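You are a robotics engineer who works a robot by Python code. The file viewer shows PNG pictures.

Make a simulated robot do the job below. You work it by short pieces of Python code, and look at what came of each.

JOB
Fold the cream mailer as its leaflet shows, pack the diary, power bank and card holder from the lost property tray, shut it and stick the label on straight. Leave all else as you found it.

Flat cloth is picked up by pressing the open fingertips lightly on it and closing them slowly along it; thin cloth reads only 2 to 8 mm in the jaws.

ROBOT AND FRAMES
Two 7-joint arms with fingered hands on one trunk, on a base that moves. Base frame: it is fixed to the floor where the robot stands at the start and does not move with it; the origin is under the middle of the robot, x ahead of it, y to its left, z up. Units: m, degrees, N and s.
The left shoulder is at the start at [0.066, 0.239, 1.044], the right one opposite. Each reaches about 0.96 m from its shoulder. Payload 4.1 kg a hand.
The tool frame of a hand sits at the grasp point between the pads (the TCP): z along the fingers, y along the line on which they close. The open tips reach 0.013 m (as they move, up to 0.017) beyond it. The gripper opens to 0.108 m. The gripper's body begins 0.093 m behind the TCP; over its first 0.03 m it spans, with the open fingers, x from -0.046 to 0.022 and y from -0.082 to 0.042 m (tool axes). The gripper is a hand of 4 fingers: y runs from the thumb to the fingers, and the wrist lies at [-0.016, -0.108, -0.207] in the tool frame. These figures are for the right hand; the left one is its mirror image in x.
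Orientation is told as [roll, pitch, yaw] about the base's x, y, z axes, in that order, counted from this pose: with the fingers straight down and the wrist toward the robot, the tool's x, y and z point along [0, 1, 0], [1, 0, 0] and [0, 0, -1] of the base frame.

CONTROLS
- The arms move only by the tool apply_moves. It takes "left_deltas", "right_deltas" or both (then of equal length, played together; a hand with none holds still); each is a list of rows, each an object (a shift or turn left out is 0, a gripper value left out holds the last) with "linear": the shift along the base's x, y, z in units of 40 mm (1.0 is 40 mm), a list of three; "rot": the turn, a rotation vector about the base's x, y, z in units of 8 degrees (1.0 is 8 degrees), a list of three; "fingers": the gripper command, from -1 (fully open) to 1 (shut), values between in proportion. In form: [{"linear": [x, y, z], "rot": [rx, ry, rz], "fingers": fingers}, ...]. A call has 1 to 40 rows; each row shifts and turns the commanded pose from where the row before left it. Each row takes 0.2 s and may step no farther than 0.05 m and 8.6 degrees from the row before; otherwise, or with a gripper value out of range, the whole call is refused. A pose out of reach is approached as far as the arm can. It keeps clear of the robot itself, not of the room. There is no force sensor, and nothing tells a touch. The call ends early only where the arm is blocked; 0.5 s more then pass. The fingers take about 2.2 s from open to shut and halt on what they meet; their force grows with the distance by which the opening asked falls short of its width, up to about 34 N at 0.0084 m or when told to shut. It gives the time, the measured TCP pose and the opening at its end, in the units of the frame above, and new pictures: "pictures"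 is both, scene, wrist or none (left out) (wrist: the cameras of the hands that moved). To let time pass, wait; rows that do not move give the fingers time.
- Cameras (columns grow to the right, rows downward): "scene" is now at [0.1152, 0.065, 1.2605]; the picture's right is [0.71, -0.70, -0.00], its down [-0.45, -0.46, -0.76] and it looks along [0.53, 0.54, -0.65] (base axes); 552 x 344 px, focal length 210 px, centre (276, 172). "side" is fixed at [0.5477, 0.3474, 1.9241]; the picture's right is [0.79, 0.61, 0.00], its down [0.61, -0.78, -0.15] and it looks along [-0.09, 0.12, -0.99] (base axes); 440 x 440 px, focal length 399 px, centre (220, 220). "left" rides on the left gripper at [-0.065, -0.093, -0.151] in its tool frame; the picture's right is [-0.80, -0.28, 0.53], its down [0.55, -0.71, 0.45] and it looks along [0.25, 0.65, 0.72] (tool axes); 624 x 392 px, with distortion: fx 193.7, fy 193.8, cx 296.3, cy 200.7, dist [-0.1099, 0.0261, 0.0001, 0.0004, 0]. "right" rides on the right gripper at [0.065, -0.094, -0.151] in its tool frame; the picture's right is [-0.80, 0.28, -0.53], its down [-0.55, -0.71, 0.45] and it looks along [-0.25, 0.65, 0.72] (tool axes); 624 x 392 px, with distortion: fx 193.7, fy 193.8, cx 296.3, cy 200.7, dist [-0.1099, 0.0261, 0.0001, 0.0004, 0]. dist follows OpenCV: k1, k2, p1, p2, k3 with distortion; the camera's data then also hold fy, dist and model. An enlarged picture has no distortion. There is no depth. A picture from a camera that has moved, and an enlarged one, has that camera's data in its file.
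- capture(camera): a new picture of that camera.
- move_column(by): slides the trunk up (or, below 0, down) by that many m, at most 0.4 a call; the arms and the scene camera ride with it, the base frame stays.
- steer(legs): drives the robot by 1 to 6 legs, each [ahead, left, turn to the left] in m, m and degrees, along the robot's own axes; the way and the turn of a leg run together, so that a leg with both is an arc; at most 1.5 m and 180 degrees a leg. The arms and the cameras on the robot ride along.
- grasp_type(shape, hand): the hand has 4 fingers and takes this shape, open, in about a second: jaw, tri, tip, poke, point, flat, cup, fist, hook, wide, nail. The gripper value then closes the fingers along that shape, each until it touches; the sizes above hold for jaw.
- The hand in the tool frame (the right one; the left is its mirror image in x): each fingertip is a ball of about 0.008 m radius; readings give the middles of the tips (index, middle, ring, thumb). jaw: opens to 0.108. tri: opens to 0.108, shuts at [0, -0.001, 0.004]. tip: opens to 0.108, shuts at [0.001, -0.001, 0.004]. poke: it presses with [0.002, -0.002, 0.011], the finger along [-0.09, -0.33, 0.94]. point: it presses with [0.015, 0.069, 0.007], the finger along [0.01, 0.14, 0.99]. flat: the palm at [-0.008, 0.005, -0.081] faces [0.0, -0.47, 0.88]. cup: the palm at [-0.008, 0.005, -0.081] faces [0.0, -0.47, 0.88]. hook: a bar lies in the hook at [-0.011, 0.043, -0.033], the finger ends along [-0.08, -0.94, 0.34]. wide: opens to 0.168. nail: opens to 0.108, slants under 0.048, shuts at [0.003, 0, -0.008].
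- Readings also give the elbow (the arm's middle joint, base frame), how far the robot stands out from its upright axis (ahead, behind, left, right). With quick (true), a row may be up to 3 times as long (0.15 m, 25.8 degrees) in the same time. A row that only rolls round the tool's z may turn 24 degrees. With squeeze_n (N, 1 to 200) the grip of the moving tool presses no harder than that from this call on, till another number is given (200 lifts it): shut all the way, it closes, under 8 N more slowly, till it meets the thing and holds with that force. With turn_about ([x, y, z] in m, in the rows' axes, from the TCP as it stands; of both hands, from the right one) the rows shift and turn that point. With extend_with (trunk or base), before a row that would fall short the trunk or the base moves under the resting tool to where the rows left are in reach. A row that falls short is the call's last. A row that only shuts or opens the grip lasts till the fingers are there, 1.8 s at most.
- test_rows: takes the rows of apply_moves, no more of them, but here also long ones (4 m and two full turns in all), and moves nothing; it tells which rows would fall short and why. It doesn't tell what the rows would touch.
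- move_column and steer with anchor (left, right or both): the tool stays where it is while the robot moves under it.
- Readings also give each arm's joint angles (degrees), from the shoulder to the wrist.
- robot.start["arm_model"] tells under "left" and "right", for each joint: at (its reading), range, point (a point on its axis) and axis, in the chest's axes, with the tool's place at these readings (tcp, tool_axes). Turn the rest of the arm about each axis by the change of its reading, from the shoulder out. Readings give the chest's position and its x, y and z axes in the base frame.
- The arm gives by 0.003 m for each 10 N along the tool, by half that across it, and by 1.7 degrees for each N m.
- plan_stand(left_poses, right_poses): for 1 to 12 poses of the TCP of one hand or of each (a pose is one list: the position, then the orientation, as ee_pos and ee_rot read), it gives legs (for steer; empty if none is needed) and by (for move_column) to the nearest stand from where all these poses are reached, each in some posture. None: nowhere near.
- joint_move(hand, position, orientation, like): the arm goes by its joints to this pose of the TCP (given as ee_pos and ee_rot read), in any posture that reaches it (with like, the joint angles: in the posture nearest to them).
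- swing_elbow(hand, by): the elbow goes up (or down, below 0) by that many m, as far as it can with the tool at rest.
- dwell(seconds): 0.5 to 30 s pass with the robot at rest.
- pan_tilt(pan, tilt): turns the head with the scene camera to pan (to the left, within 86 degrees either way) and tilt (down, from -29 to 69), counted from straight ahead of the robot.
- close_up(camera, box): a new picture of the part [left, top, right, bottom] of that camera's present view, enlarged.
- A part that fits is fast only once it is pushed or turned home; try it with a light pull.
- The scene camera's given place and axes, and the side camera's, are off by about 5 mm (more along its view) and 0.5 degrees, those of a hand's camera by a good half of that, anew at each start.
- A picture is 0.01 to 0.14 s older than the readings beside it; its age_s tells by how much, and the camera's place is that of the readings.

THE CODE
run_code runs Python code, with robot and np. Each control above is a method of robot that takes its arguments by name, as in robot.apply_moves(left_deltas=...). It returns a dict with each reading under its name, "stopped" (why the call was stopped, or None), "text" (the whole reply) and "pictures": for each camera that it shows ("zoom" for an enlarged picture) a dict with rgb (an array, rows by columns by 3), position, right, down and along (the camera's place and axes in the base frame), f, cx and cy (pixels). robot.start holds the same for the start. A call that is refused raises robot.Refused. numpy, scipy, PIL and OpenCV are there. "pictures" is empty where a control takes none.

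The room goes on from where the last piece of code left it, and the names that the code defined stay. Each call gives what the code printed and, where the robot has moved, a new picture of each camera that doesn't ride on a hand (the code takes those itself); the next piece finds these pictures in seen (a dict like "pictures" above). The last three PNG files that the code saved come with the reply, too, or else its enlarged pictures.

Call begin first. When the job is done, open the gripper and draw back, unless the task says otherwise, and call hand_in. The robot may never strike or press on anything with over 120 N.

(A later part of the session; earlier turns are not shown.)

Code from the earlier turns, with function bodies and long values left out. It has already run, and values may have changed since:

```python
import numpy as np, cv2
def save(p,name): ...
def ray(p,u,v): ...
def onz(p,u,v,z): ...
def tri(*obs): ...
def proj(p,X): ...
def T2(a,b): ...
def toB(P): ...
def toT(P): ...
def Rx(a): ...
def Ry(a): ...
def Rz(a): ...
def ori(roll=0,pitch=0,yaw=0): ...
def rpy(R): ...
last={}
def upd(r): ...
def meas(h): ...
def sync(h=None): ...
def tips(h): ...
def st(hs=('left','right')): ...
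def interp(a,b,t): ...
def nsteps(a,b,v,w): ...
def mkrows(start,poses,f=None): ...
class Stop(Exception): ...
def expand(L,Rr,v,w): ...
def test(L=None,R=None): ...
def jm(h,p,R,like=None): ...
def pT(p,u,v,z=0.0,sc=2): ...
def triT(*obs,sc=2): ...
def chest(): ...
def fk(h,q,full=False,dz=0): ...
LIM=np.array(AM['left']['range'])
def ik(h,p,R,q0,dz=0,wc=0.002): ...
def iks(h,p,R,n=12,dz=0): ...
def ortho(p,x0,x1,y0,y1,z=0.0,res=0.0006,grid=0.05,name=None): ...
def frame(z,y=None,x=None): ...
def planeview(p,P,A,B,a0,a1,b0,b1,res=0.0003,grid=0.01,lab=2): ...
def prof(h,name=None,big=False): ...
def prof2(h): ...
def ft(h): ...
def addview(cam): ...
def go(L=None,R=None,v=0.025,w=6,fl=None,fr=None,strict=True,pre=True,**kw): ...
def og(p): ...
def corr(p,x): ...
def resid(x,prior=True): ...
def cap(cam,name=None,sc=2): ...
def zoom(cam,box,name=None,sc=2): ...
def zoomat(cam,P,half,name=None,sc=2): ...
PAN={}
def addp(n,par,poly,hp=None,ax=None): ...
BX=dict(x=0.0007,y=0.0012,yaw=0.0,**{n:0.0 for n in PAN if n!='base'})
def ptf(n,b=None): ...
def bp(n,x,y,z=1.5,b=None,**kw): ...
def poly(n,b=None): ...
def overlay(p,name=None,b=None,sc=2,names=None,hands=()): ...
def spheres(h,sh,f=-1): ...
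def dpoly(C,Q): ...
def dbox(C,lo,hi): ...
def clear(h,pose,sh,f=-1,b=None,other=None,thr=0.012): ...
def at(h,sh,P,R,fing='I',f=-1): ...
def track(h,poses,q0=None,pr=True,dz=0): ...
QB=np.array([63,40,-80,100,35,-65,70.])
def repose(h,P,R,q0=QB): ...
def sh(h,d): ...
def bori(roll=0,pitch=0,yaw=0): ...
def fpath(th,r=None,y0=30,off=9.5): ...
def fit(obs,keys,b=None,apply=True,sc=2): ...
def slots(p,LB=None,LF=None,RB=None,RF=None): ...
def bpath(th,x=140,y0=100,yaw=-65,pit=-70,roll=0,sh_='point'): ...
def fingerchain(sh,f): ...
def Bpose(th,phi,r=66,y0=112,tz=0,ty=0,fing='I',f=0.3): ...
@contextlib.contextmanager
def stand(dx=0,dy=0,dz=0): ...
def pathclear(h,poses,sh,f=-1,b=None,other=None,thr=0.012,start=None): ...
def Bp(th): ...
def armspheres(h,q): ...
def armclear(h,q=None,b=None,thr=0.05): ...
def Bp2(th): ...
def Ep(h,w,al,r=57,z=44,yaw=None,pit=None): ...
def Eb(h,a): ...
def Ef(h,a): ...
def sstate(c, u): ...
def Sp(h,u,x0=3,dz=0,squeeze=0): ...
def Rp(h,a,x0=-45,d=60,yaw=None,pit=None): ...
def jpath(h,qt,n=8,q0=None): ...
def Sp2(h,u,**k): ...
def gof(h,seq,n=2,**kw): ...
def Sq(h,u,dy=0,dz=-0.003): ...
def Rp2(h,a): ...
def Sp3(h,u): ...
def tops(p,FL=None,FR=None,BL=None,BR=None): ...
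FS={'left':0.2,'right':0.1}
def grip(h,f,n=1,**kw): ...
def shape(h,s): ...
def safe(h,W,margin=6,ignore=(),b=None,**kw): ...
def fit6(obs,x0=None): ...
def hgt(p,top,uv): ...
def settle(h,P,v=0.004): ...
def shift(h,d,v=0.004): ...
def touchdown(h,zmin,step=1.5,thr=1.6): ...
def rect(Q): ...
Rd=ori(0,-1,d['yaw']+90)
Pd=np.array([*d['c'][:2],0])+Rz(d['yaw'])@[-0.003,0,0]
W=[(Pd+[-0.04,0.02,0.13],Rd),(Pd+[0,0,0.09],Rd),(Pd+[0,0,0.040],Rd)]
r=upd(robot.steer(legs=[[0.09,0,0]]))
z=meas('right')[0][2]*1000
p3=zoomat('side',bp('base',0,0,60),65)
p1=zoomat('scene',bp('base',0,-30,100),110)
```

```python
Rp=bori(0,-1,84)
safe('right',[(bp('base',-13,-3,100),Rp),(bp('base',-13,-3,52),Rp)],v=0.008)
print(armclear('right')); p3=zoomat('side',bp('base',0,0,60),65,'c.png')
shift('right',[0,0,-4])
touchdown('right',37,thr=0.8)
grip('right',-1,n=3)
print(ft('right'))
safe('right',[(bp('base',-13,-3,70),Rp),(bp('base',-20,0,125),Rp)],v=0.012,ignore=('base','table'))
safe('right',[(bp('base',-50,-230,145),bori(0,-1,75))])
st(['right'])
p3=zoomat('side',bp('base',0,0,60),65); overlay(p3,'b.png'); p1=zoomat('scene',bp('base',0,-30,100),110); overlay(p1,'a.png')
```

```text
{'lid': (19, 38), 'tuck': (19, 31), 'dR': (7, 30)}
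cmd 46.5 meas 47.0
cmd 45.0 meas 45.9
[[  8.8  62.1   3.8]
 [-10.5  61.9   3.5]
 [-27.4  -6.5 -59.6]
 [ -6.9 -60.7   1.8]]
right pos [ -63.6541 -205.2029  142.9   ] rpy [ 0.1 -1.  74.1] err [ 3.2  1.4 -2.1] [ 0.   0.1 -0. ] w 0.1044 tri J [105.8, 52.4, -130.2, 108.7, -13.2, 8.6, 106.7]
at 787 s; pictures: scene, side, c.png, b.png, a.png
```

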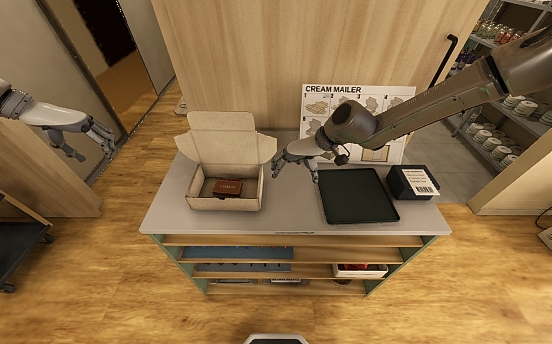

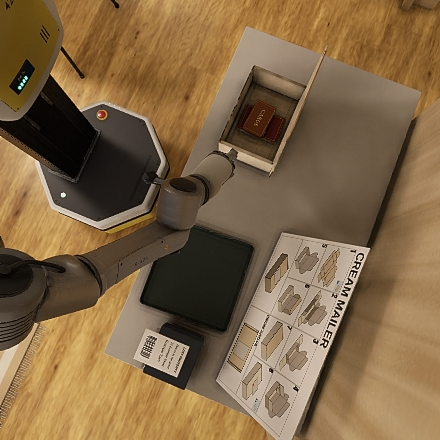

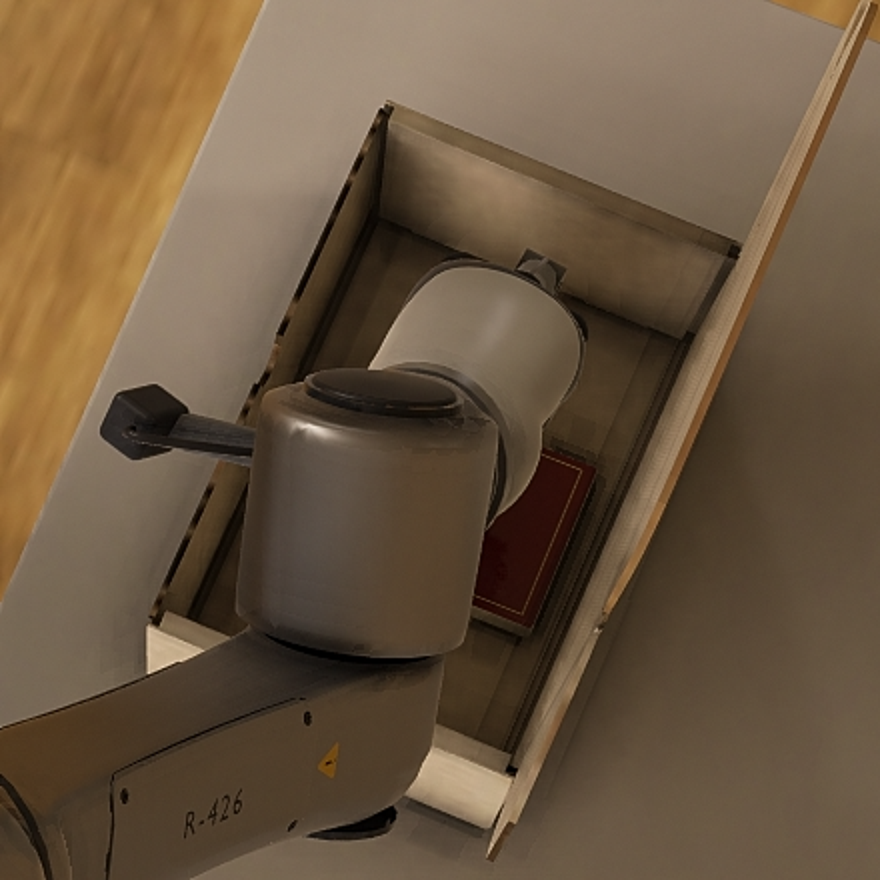

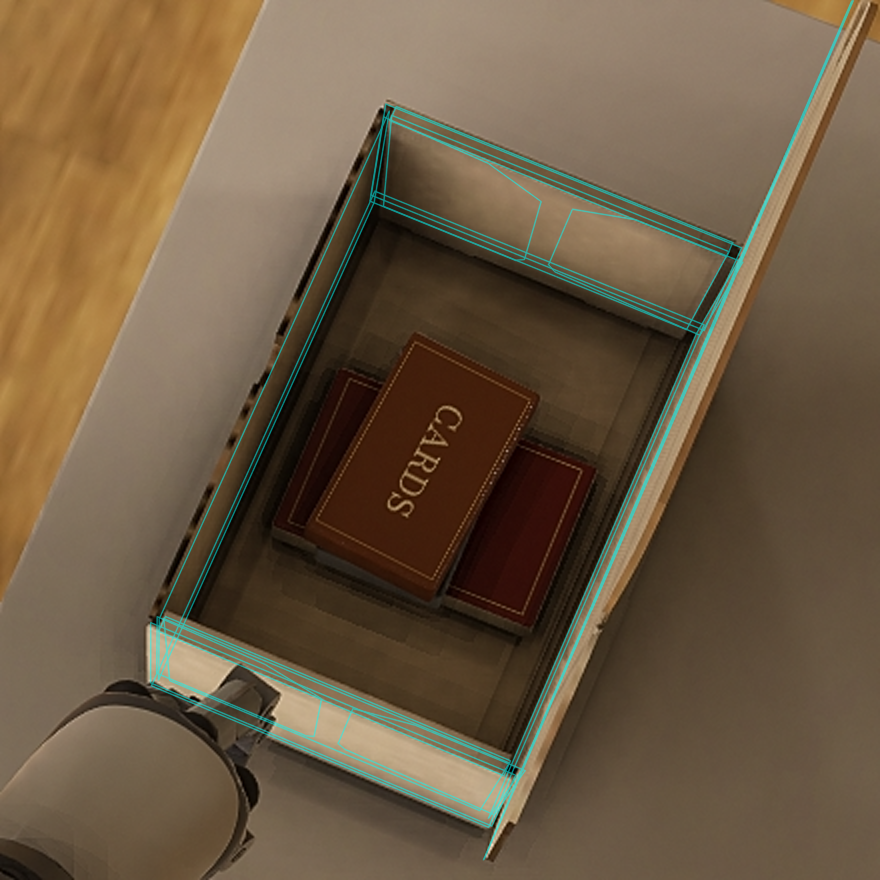

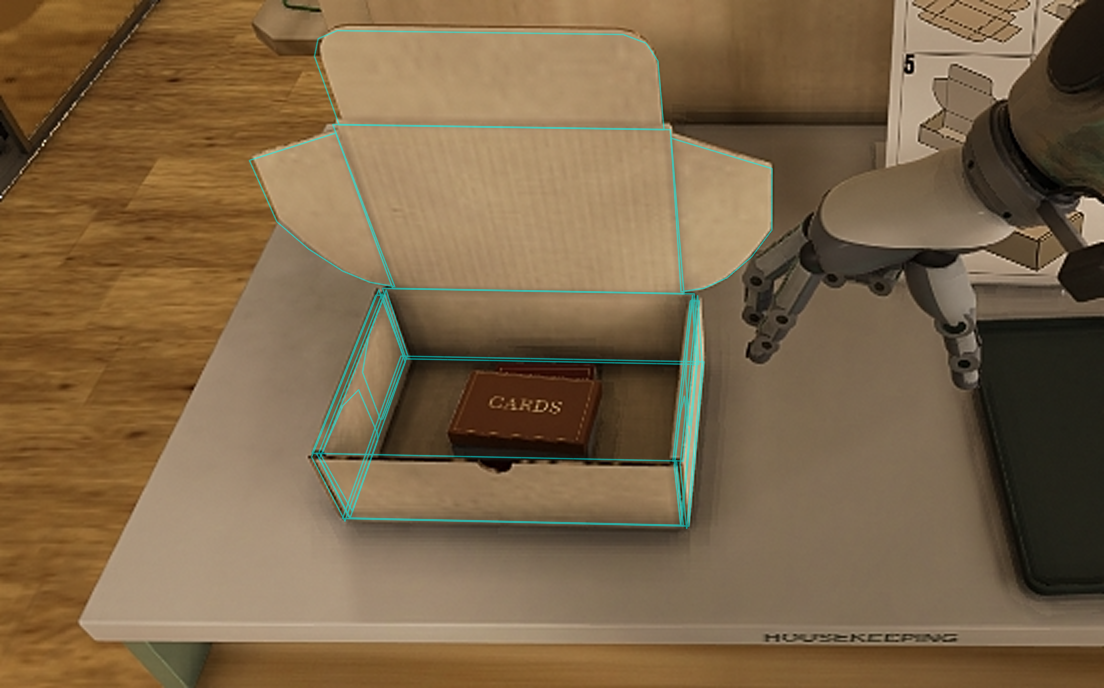

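```python
p=cap('scene'); print('door corner',pT(p,100,215,-0.85,sc=1), pT(p,130,120,-0.85,sc=1))
print({k:(v if k!='poly' else (v*1000).round(1).tolist()) for k,v in PAN['dL'].items()}); print({k:(v if k!='poly' else (v*1000).round(1).tolist()) for k,v in PAN['tuck'].items()}); print({k:(v if k!='poly' else (v*1000).round(1).tolist()) for k,v in PAN['lid'].items()})
print(fingerchain('point',-1))
safe('right',[(np.array([-0.08,-0.36,0.22]),ori(0,0,50))])
safe('left',[(np.array([-0.13,0.16,0.25]),ori(0,0,-50))])
r=upd(robot.steer(legs=[[0,0.17,0]])); print(r['stopped']); sync(); st()
print(toT(np.array(last['chest position'])))
```

```text
door corner [ 0.4121  1.2711 -0.85  ] [ 1.7858  1.7032 -0.85  ]
{'par': 'lid', 'poly': [[150.0, 105.0, 3.0], [154.0, 122.0, 3.0], [165.0, 139.0, 3.0], [186.0, 157.0, 3.0], [211.0, 171.0, 3.0], [264.0, 171.0, 3.0], [287.0, 107.0, 3.0]], 'hp': array([0.    , 0.105 , 0.0015]), 'ax': array([1., 0., 0.])}
{'par': 'lid', 'poly': [[293.5, -103.0, 3.0], [293.5, 103.0, 3.0], [343.0, 103.0, 3.0], [355.0, 97.0, 3.0], [360.5, 84.0, 3.0], [360.5, -84.0, 3.0], [355.0, -97.0, 3.0], [343.0, -103.0, 3.0]], 'hp': array([0.2935, 0.    , 0.0015]), 'ax': array([ 0., -1.,  0.])}
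{'par': 'B', 'poly': [[148.0, -107.0, 3.0], [148.0, 107.0, 3.0], [293.5, 107.0, 3.0], [293.5, -107.0, 3.0]], 'hp': array([0.148 , 0.    , 0.0015]), 'ax': array([ 0., -1.,  0.])}
{'I': [(9, 33, -83), (12, 60, -45), (14, 69, -19), (15, 68, 0)], 'M': [(-10, 33, -85), (-10, 33, -33), (-10, 4, -33), (-10, -4, -51)], 'R': [(-27, 33, -85), (-27, 26, -36), (-27, -1, -43), (-27, -7, -60)], 'T': [(-2, -28, -105), (5, -15, -55), (9, 13, -30), (11, 35, -27)]}
None
left pos [-127.0403  326.4666  251.8   ] rpy [ -0.2   0.3 -49.8] err [0. 0. 0.] [0. 0. 0.] w 0.0452 jaw J [112.7, 98.3, -125.2, 115.7, -54.8, 35.0, 144.5]
right pos [ -77.0881 -193.1885  217.4   ] rpy [ 0.2 -0.2 50.1] err [0. 0. 0.] [0. 0. 0.] w 0.1044 tri J [124.5, 73.2, -148.2, 116.8, -30.1, 10.1, 133.5]
[-0.6206  0.0133  0.3982]
at 793 s; pictures: scene, side
```

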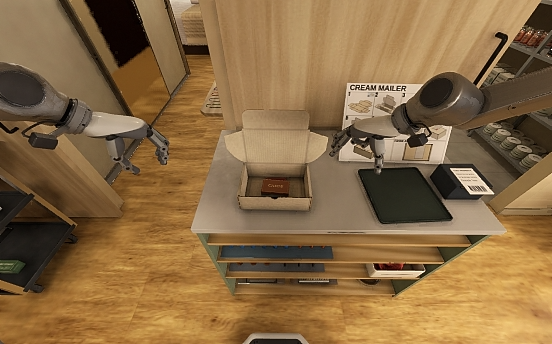

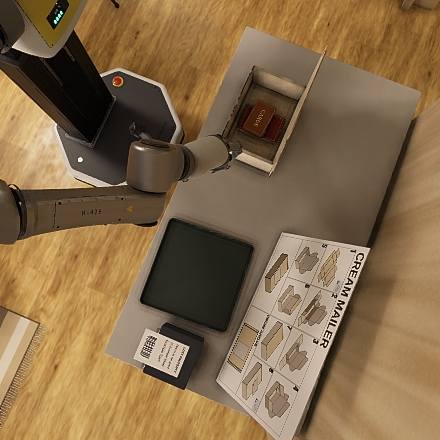

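```python
def flappose(h,phi,u=105,r=52,R=None,off=8):
    n='dL' if h=='left' else 'dR'; s=1 if h=='left' else -1
    if R is None: R=bori(0,-20,-85*s)
    return at(h,'point',bp(n,148+u,s*(105+r),-off,**{n:phi}),R,'I')
Hold=(bp('tuck',306,40,1.5),bori(0,0,0))
print(Hold[0])
for phi in (-20,0,30,60,90,110,128):
    print(phi,flappose('left',phi)[0].round(3),clear('left',flappose('left',phi),'point',b=dict(BX,dL=max(phi,0)),other=('right',Hold,'jaw',1),thr=0.025))
for dz in (0,0.1):
    print('dz',dz)
    track('left',[flappose('left',p) for p in (-20,60,128)],dz=dz)
    track('right',[(Hold[0]+[0,0,0.09],Hold[1]),Hold],dz=dz)
print(LIM, QB)
```

```text
[0.0647 0.0614 0.2324]
-20 [0.104 0.236 0.156] {'dL': ('I3', 17)}
0 [0.087 0.243 0.156] {'dL': ('I3', 0)}
30 [0.06  0.241 0.156] {'dL': ('I3', 0)}
60 [0.037 0.226 0.156] {'dL': ('I3', 0)}
90 [0.025 0.202 0.156] {'dL': ('I3', 0)}
110 [0.024 0.183 0.156] {'dL': ('I3', 0)}
128 [0.029 0.167 0.156] {'lid': ('R2', 20), 'dL': ('I3', 0)}
dz 0
[0.104 0.236 0.156] [  0. -20. -86.] [ 67.  50. -77.  47. -27.  71.  83.] minmargin 43 err 0.0 elb [-0.22  0.46  0.35]
[0.037 0.226 0.156] [  0. -20. -86.] [ 62.  60. -73.  70. -31.  60.  89.] minmargin 55 err 0.0 elb [-0.27  0.52  0.35]
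[0.029 0.167 0.156] [  0. -20. -86.] [ 63.  58. -74.  75. -33.  53.  94.] minmargin 62 err 0.0 elb [-0.26  0.5   0.35]
[0.065 0.061 0.322] [ 0.  0. -1.] [ 132.   29. -123.   99.   89.  -45.   97.] minmargin 0 err 0.52 elb [-0.24 -0.19  0.68]
[0.065 0.061 0.232] [ 0.  0. -1.] [ 105.   33. -100.  101.   65.  -66.  101.] minmargin 43 err 0.0 elb [-0.17 -0.26  0.53]
dz 0.1
[0.104 0.236 0.156] [  0. -20. -86.] [ 62.  43. -80.  36. -23.  71.  73.] minmargin 34 err 0.0 elb [-0.22  0.43  0.39]
[0.037 0.226 0.156] [  0. -20. -86.] [ 53.  53. -70.  62. -33.  60.  81.] minmargin 55 err 0.0 elb [-0.27  0.5   0.39]
[0.029 0.167 0.156] [  0. -20. -86.] [ 54.  51. -70.  67. -37.  54.  87.] minmargin 61 err 0.0 elb [-0.26  0.48  0.38]
[0.065 0.061 0.322] [ 0.  0. -1.] [ 96.  32. -90. 100.  59. -75.  97.] minmargin 16 err 0.001 elb [-0.15 -0.27  0.58]
[0.065 0.061 0.232] [ 0.  0. -1.] [ 84.  29. -88.  97.  47. -76.  97.] minmargin 39 err 0.0 elb [-0.15 -0.27  0.49]
[[ -66.  170.]
 [ -23.  147.]
 [-147.  147.]
 [   2.  144.]
 [-164.  164.]
 [-115.  115.]
 [-172.  172.]] [ 63.  40. -80. 100.  35. -65.  70.]
at 793 s; pictures: none, as the robot has not moved
```

```python
r=upd(robot.move_column(by=0.11)); sync(); 
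shape('right','jaw'); grip('right',0.25,n=2,squeeze_n=200); shape('left','point')
for h in ('right','left'):
    r=upd(robot.swing_elbow(hand=h,by=-0.12)); sync()
st()
BX['lid']=2.5
Hold=(bp('tuck',306,40,1.5),bori(0,0,0))
safe('right',[(Hold[0]+[-0.06,-0.08,0.10],bori(0,0,20)),(Hold[0]+[0,0,0.082],Hold[1])])
st(['right'])
p3=zoomat('side',bp('base',40,0,140),85); overlay(p3,'b.png'); p1=zoomat('scene',bp('base',50,0,180),100); overlay(p1,'a.png')
```

```text
left pos [-127.2473  328.3868  361.4   ] rpy [ -0.4  -0.  -49.7] err [0. 0. 0.] [0. 0. 0.] w 0.0 point J [37.9, 91.3, -32.4, 112.9, -72.0, 56.5, 159.2]
right pos [ -76.515  -191.0644  328.4   ] rpy [ 0.1  0.  50.1] err [0. 0. 0.] [0. 0. 0.] w 0.0406 jaw J [88.5, 82.2, -93.3, 111.9, -75.0, 36.6, 171.9]
PRETEST ['right hand would fall short: row 4, 5, 6, 7, 8, 9, 10, 11, 12, 13 (row 4: joint 3, 7 at its end (1 is at the shoulder); short by 0.024 m and 5.0 degrees; another posture of the arm reaches the last pose; with extend_with the robot looks for a place from which the rows are in reach)']
Traceback (most recent call last):
  File "code138", line 8, in <module>
    safe('right',[(Hold[0]+[-0.06,-0.08,0.10],bori(0,0,20)),(Hold[0]+[0,0,0.082],Hold[1])])
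    ~~~~^^^^^^^^^^^^^^^^^^^^^^^^^^^^^^^^^^^^^^^^^^^^^^^^^^^^^^^^^^^^^^^^^^^^^^^^^^^^^^^^^^^
  File "code102", line 18, in safe
    return go(**{'L' if h=='left' else 'R':W},**kw)
  File "code23", line 8, in go
    if bad: print('PRETEST',bad); raise Stop('pretest')
                                  ^^^^^^^^^^^^^^^^^^^^^
Stop: pretest
at 804 s; pictures: scene, side
```

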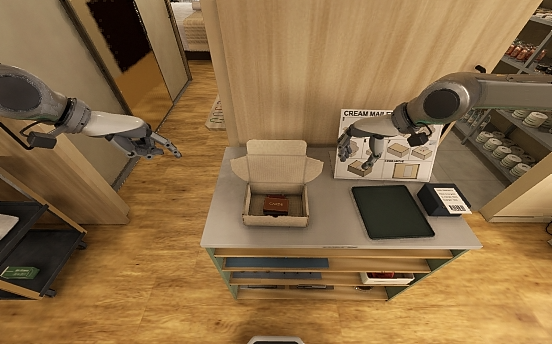

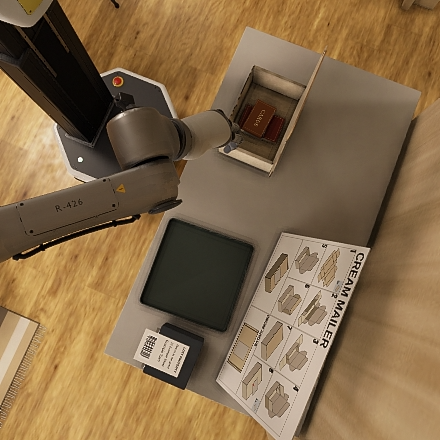

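```python
P=np.array([-0.07,-0.20,0.37]); R=ori(0,0,10)
q,e,m=ik('right',P,R,np.array([85,45,-90,110,50,-70,90.]),wc=0.0005); print(q.round(),e,m)
q0=np.array(last['right_joint angles'])
for u in np.linspace(0,1,7):
    a=fk('right',q0*(1-u)+q*u); print(a[0].round(3),rpy(a[1]).round(0))
```

```text
[ 77.  80. -73. 140.  58. -70.  76.] 5.259228599046737e-06 3.6532087354622433
[-0.08  -0.193  0.329] [ 0. -0. 50.]
[-0.083 -0.101  0.41 ] [  9. -21.  53.]
[-0.06  -0.063  0.489] [ 16. -37.  44.]
[-0.022 -0.072  0.529] [ 23. -42.  27.]
[ 0.007 -0.108  0.511] [ 23. -36.  13.]
[-0.004 -0.153  0.446] [ 13. -21.   8.]
[-0.07 -0.2   0.37] [ 0.  0. 10.]
at 804 s; pictures: none, as the robot has not moved
```

```python
P=np.array([0.0,-0.06,0.38]); R=ori(0,0,5)
q,e,m=ik('right',P,R,np.array([85,45,-90,110,50,-70,90.]),wc=0.0005); print(q.round(),e,m)
print([ (a[0].round(2).tolist()) for a in jpath('right',q)])
jm('right',P,R,like=q); st(['right'])
safe('right',[(Hold[0]+[0,0,0.082],Hold[1])])
st(['right'])
p3=zoomat('side',bp('base',40,0,140),85); overlay(p3,'b.png'); p1=zoomat('scene',bp('base',50,0,180),100); overlay(p1,'a.png'); pc=cap('right'); overlay(pc,'c.png')
```

```text
[ 94.  56. -85. 124.  60. -75.  91.] 3.1413816981811223e-06 20.057868348780175
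[[-0.07, -0.1, 0.39], [-0.05, -0.04, 0.46], [-0.02, -0.01, 0.51], [0.01, 0.0, 0.54], [0.05, -0.0, 0.53], [0.06, -0.01, 0.49], [0.05, -0.03, 0.43], [0.0, -0.06, 0.38]]
right pos [  1.0923 -60.0582 379.3   ] rpy [-0.1 -0.   4.9] err [0. 0. 0.] [0. 0. 0.] w 0.0407 jaw J [95.1, 56.3, -86.0, 124.9, 60.2, -74.1, 91.5]
right pos [ 66.2529  61.6701 314.7   ] rpy [ 0.  -0.1 -0.8] err [-1.2  0.3  0.3] [-0.  -0.1  0.1] w 0.0407 jaw J [93.3, 33.1, -88.8, 101.4, 56.1, -75.4, 97.1]
at 809 s; pictures: scene, side, b.png, a.png, c.png
```

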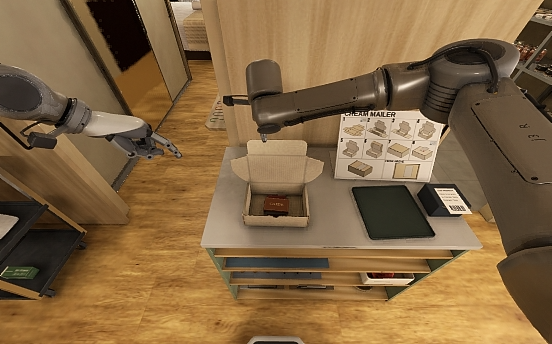

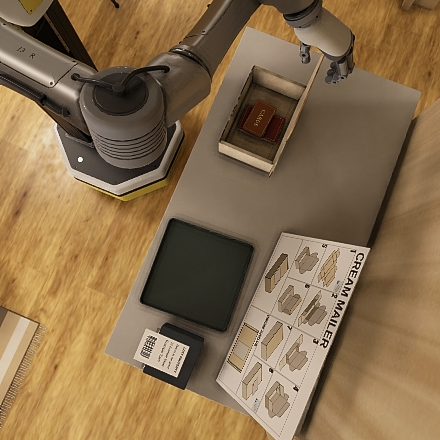

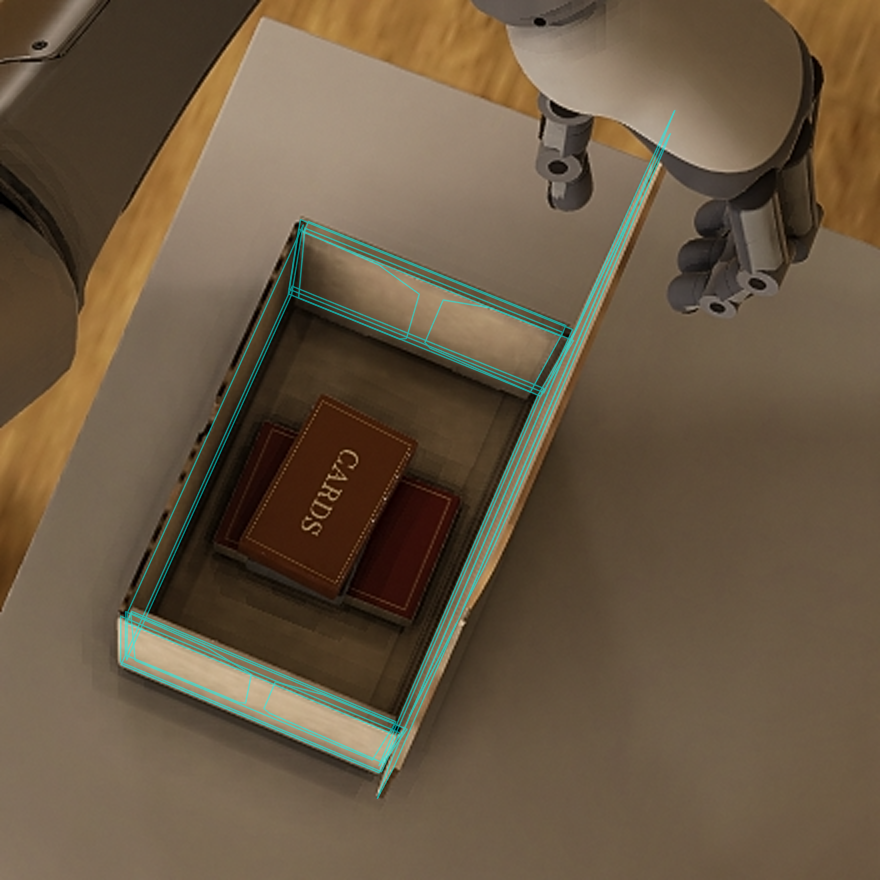

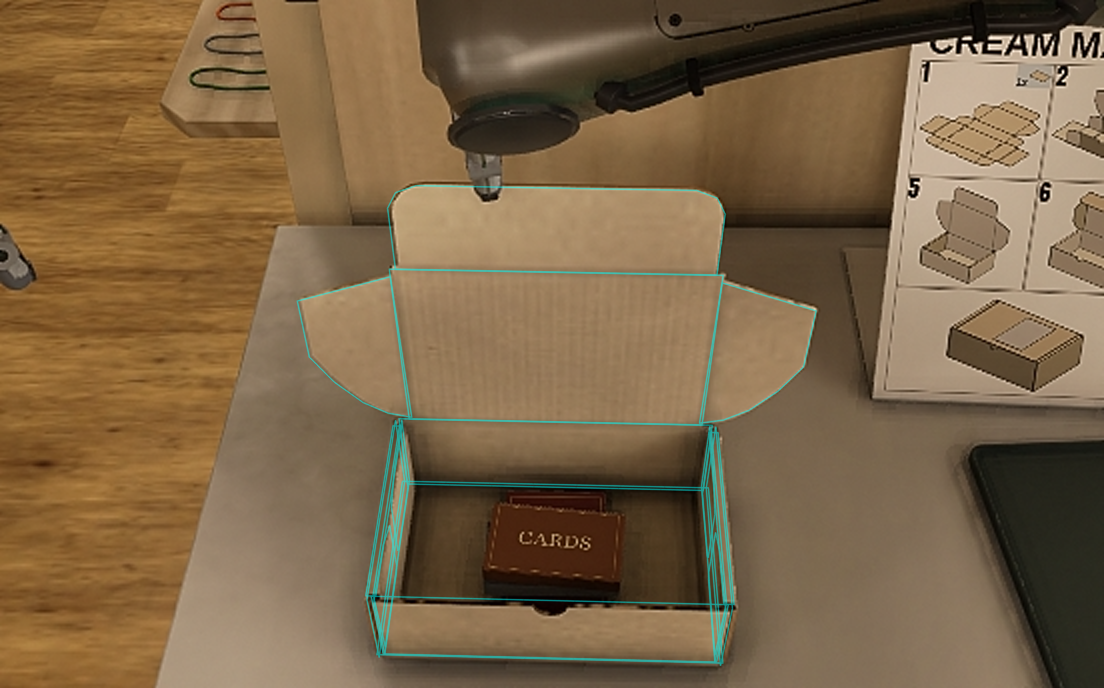

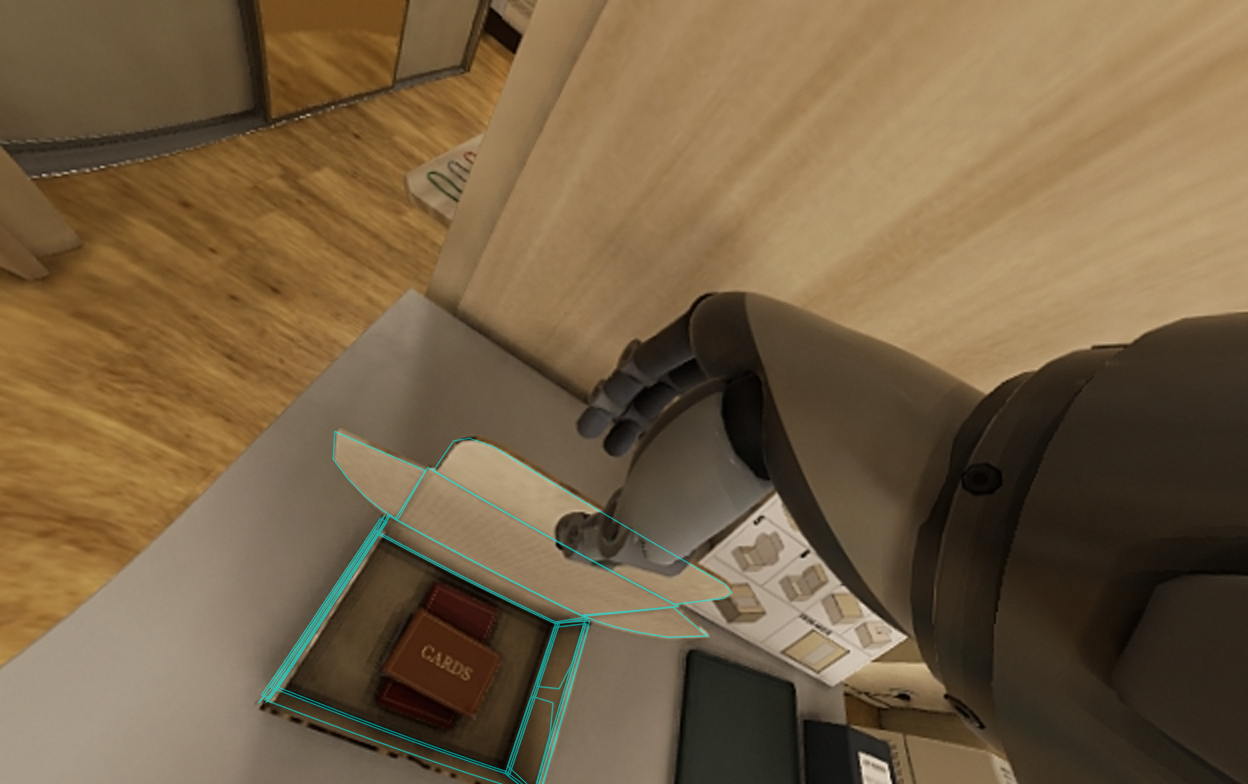

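```python
safe('right',[Hold],v=0.010)
grip('right',1,n=3,squeeze_n=200); print(ft('right'))
P0=flappose('left',-22)
safe('left',[(np.array([-0.03,0.37,0.30]),P0[1]),(P0[0]+[0.005,0.09,0.07],P0[1]),P0],margin=10)
st(); print(ft('left')); print(armclear('left',thr=0.15))
p3=zoomat('side',bp('base',40,50,140),100); overlay(p3,'b.png'); p1=zoomat('scene',bp('base',50,50,180),110); overlay(p1,'a.png'); pc=cap('left'); overlay(pc,'c.png')
```

```text
[[  8.1   5.    4.2]
 [-11.1   5.1   2.7]
 [-27.    4.6  -0.1]
 [  1.3  -7.4   1.8]]
left pos [107.9669 236.2305 155.    ] rpy [ -0.  -20.  -85.8] err [ 0.6  0.8 -0.9] [ 0.  -0.   0.1] w 0.0 point J [54.5, 36.2, -44.9, 31.6, -57.0, 78.9, 79.7]
right pos [ 65.2798  61.5184 234.1   ] rpy [-0.  -0.2 -0.5] err [-2.2  0.1  1.7] [-0.  -0.2  0.4] w 0.0 jaw J [86.3, 30.0, -92.1, 99.0, 47.6, -72.8, 100.0]
[[-15.3  67.8   0.1]
 [ 11.6  -8.4 -61.6]
 [ 26.7 -10.2 -68.4]
 [-10.7  34.1 -28.9]]
{}
at 819 s; pictures: scene, side, b.png, a.png, c.png
```

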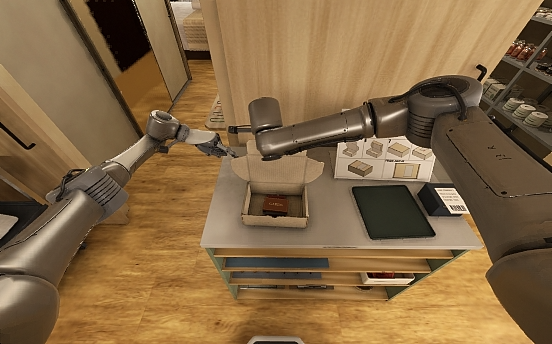

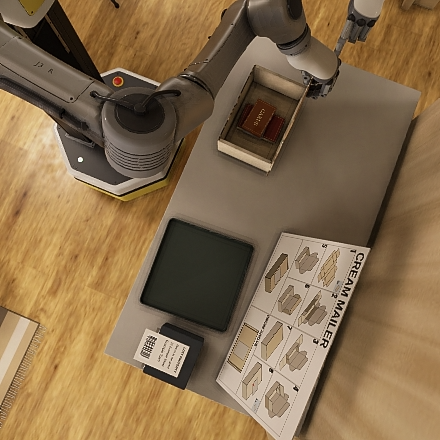

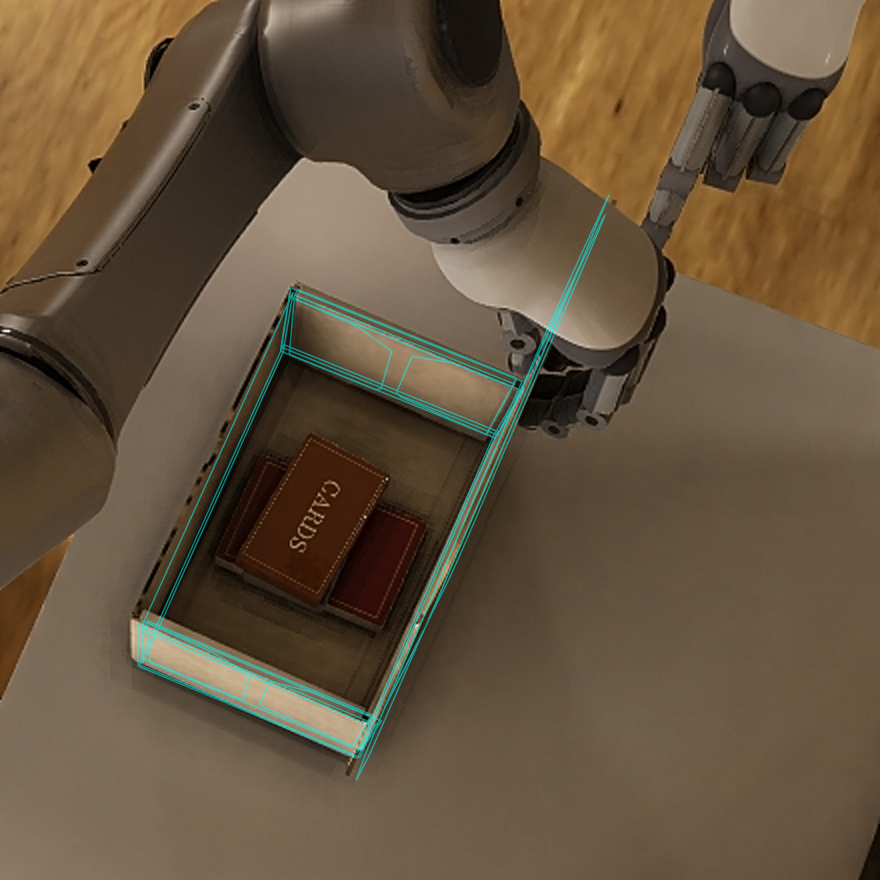

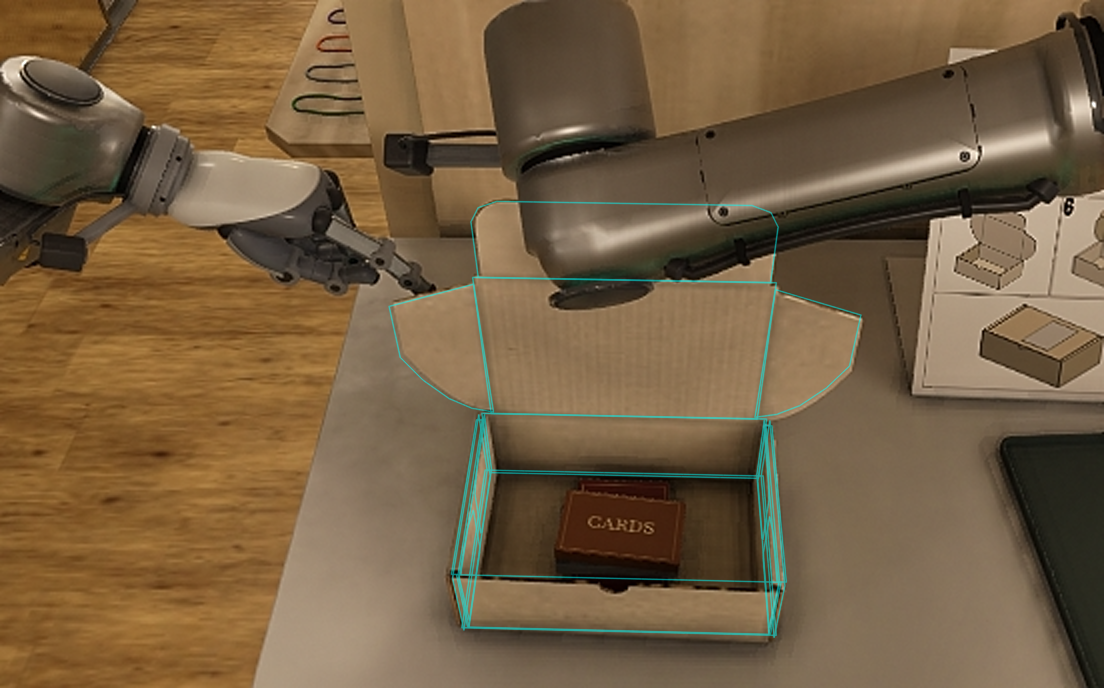

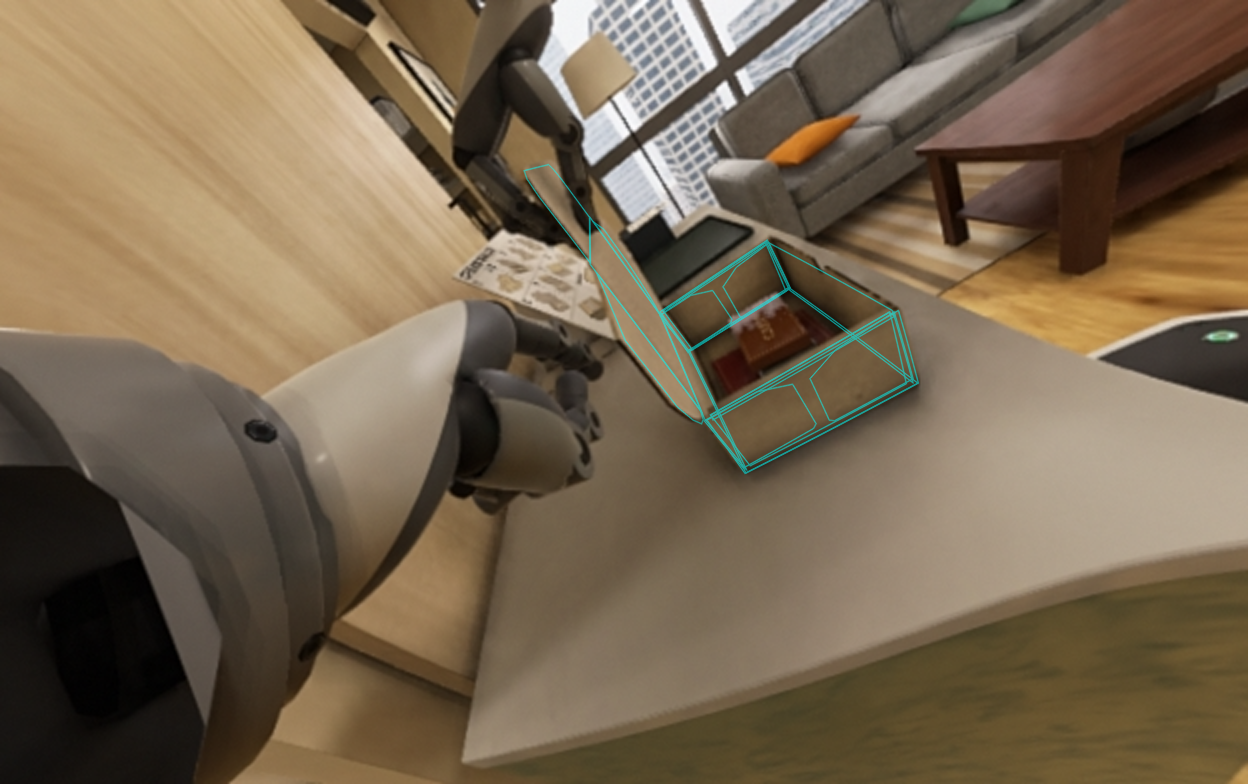

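```python
go(L=[flappose('left',p) for p in range(-15,66,8)],v=0.008)
BX['dL']=65
st(); print(ft('left')[0], ft('right'))
p3=zoomat('side',bp('base',40,50,140),100); overlay(p3,'b.png'); p1=zoomat('scene',bp('base',50,50,150),100); overlay(p1,'a.png'); pc=cap('left'); overlay(pc,'c.png')
```

```text
left pos [ 36.3555 223.0299 155.4   ] rpy [  0.  -19.9 -85.8] err [ 0.6  0.6 -1.1] [0.1 0.  0.1] w 0.1038 point J [42.5, 44.6, -40.6, 59.6, -61.0, 70.5, 91.7]
right pos [ 64.8415  61.4295 233.9   ] rpy [-0.  -0.1 -0.4] err [-2.6  0.   1.5] [-0.  -0.1  0.5] w 0.0 jaw J [86.1, 30.0, -92.2, 98.8, 47.5, -72.6, 99.8]
[-15.3  66.6  -0.4] [[  8.7   3.9   3.6]
 [-10.5   5.1   3.9]
 [-27.3   4.6  -0.1]
 [  1.3  -7.4   1.8]]
at 822 s; pictures: scene, side, b.png, a.png, c.png
```

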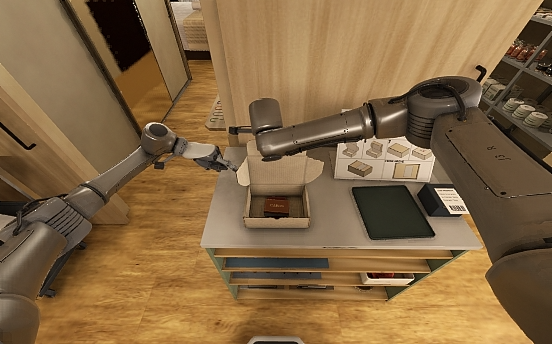

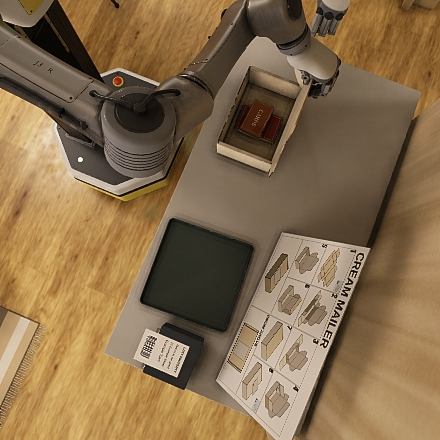

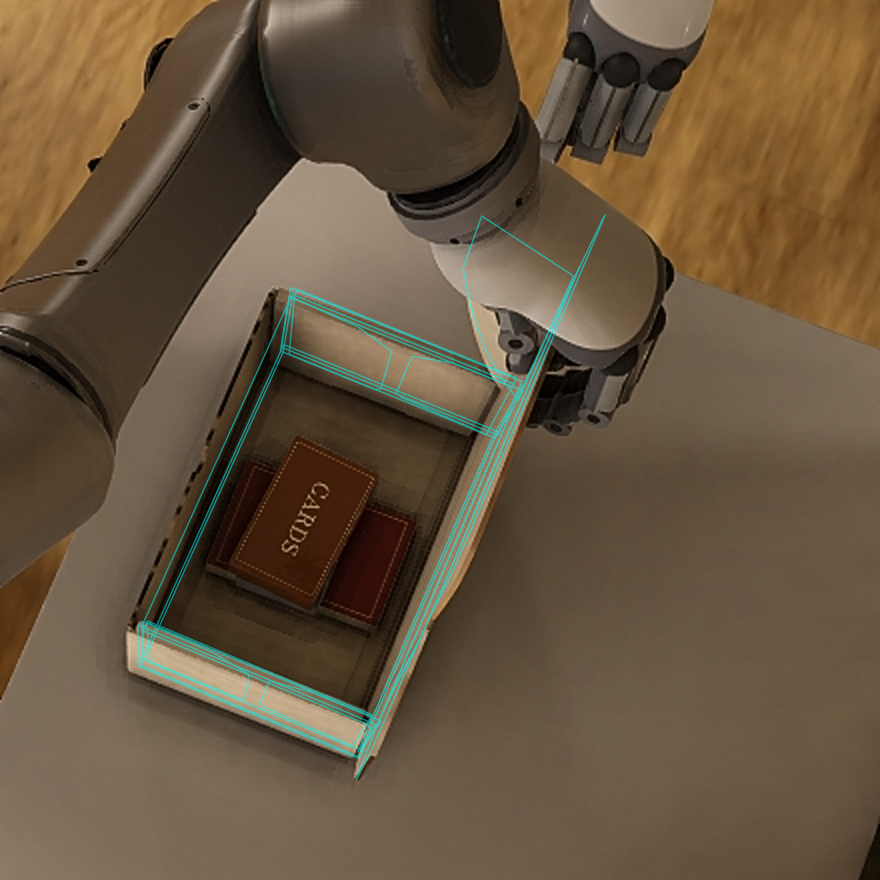

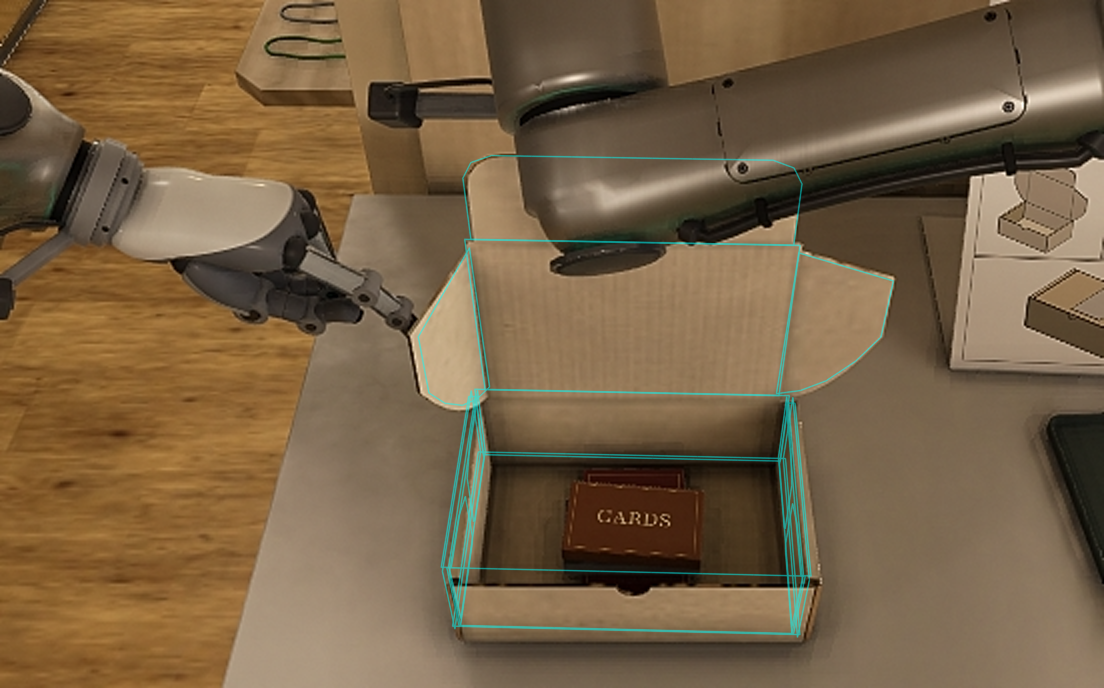

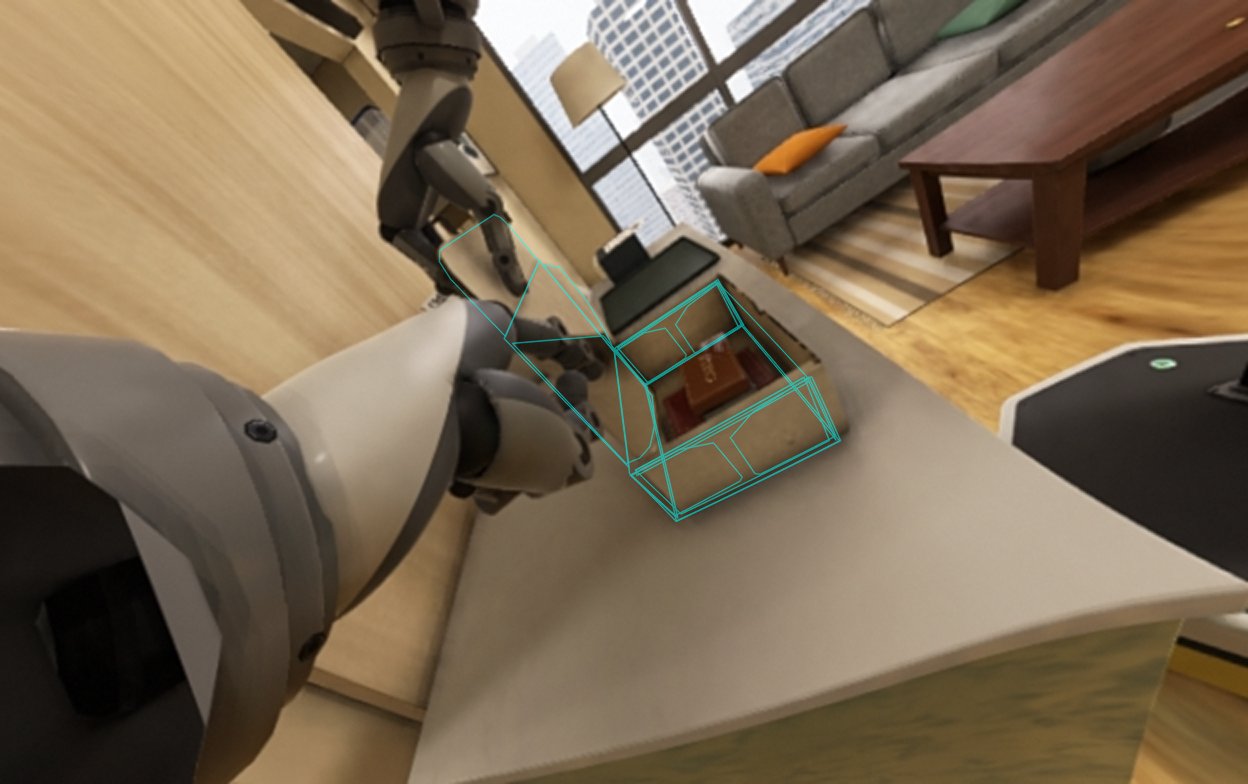

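```python
go(L=[flappose('left',p) for p in range(72,125,8)]+[flappose('left',124)],v=0.008)
BX['dL']=124
st(['left'])
p1=zoomat('scene',bp('base',50,50,150),100); overlay(p1,'c.png')
go(L=[flappose('left',p) for p in range(116,59,-8)],v=0.010)
BX['dL']=80
p3=zoomat('side',bp('base',20,20,80),75,'b.png'); p1=zoomat('scene',bp('base',20,20,110),75,'a.png')
```

```text
left pos [ 29.2412 171.7113 154.2   ] rpy [  0.  -20.  -86.2] err [-0.4  1.  -2.4] [ 0.   0.  -0.3] w 0.0002 point J [43.0, 42.3, -42.5, 64.3, -63.3, 65.8, 96.6]
at 827 s; pictures: scene, side, c.png, b.png, a.png
```

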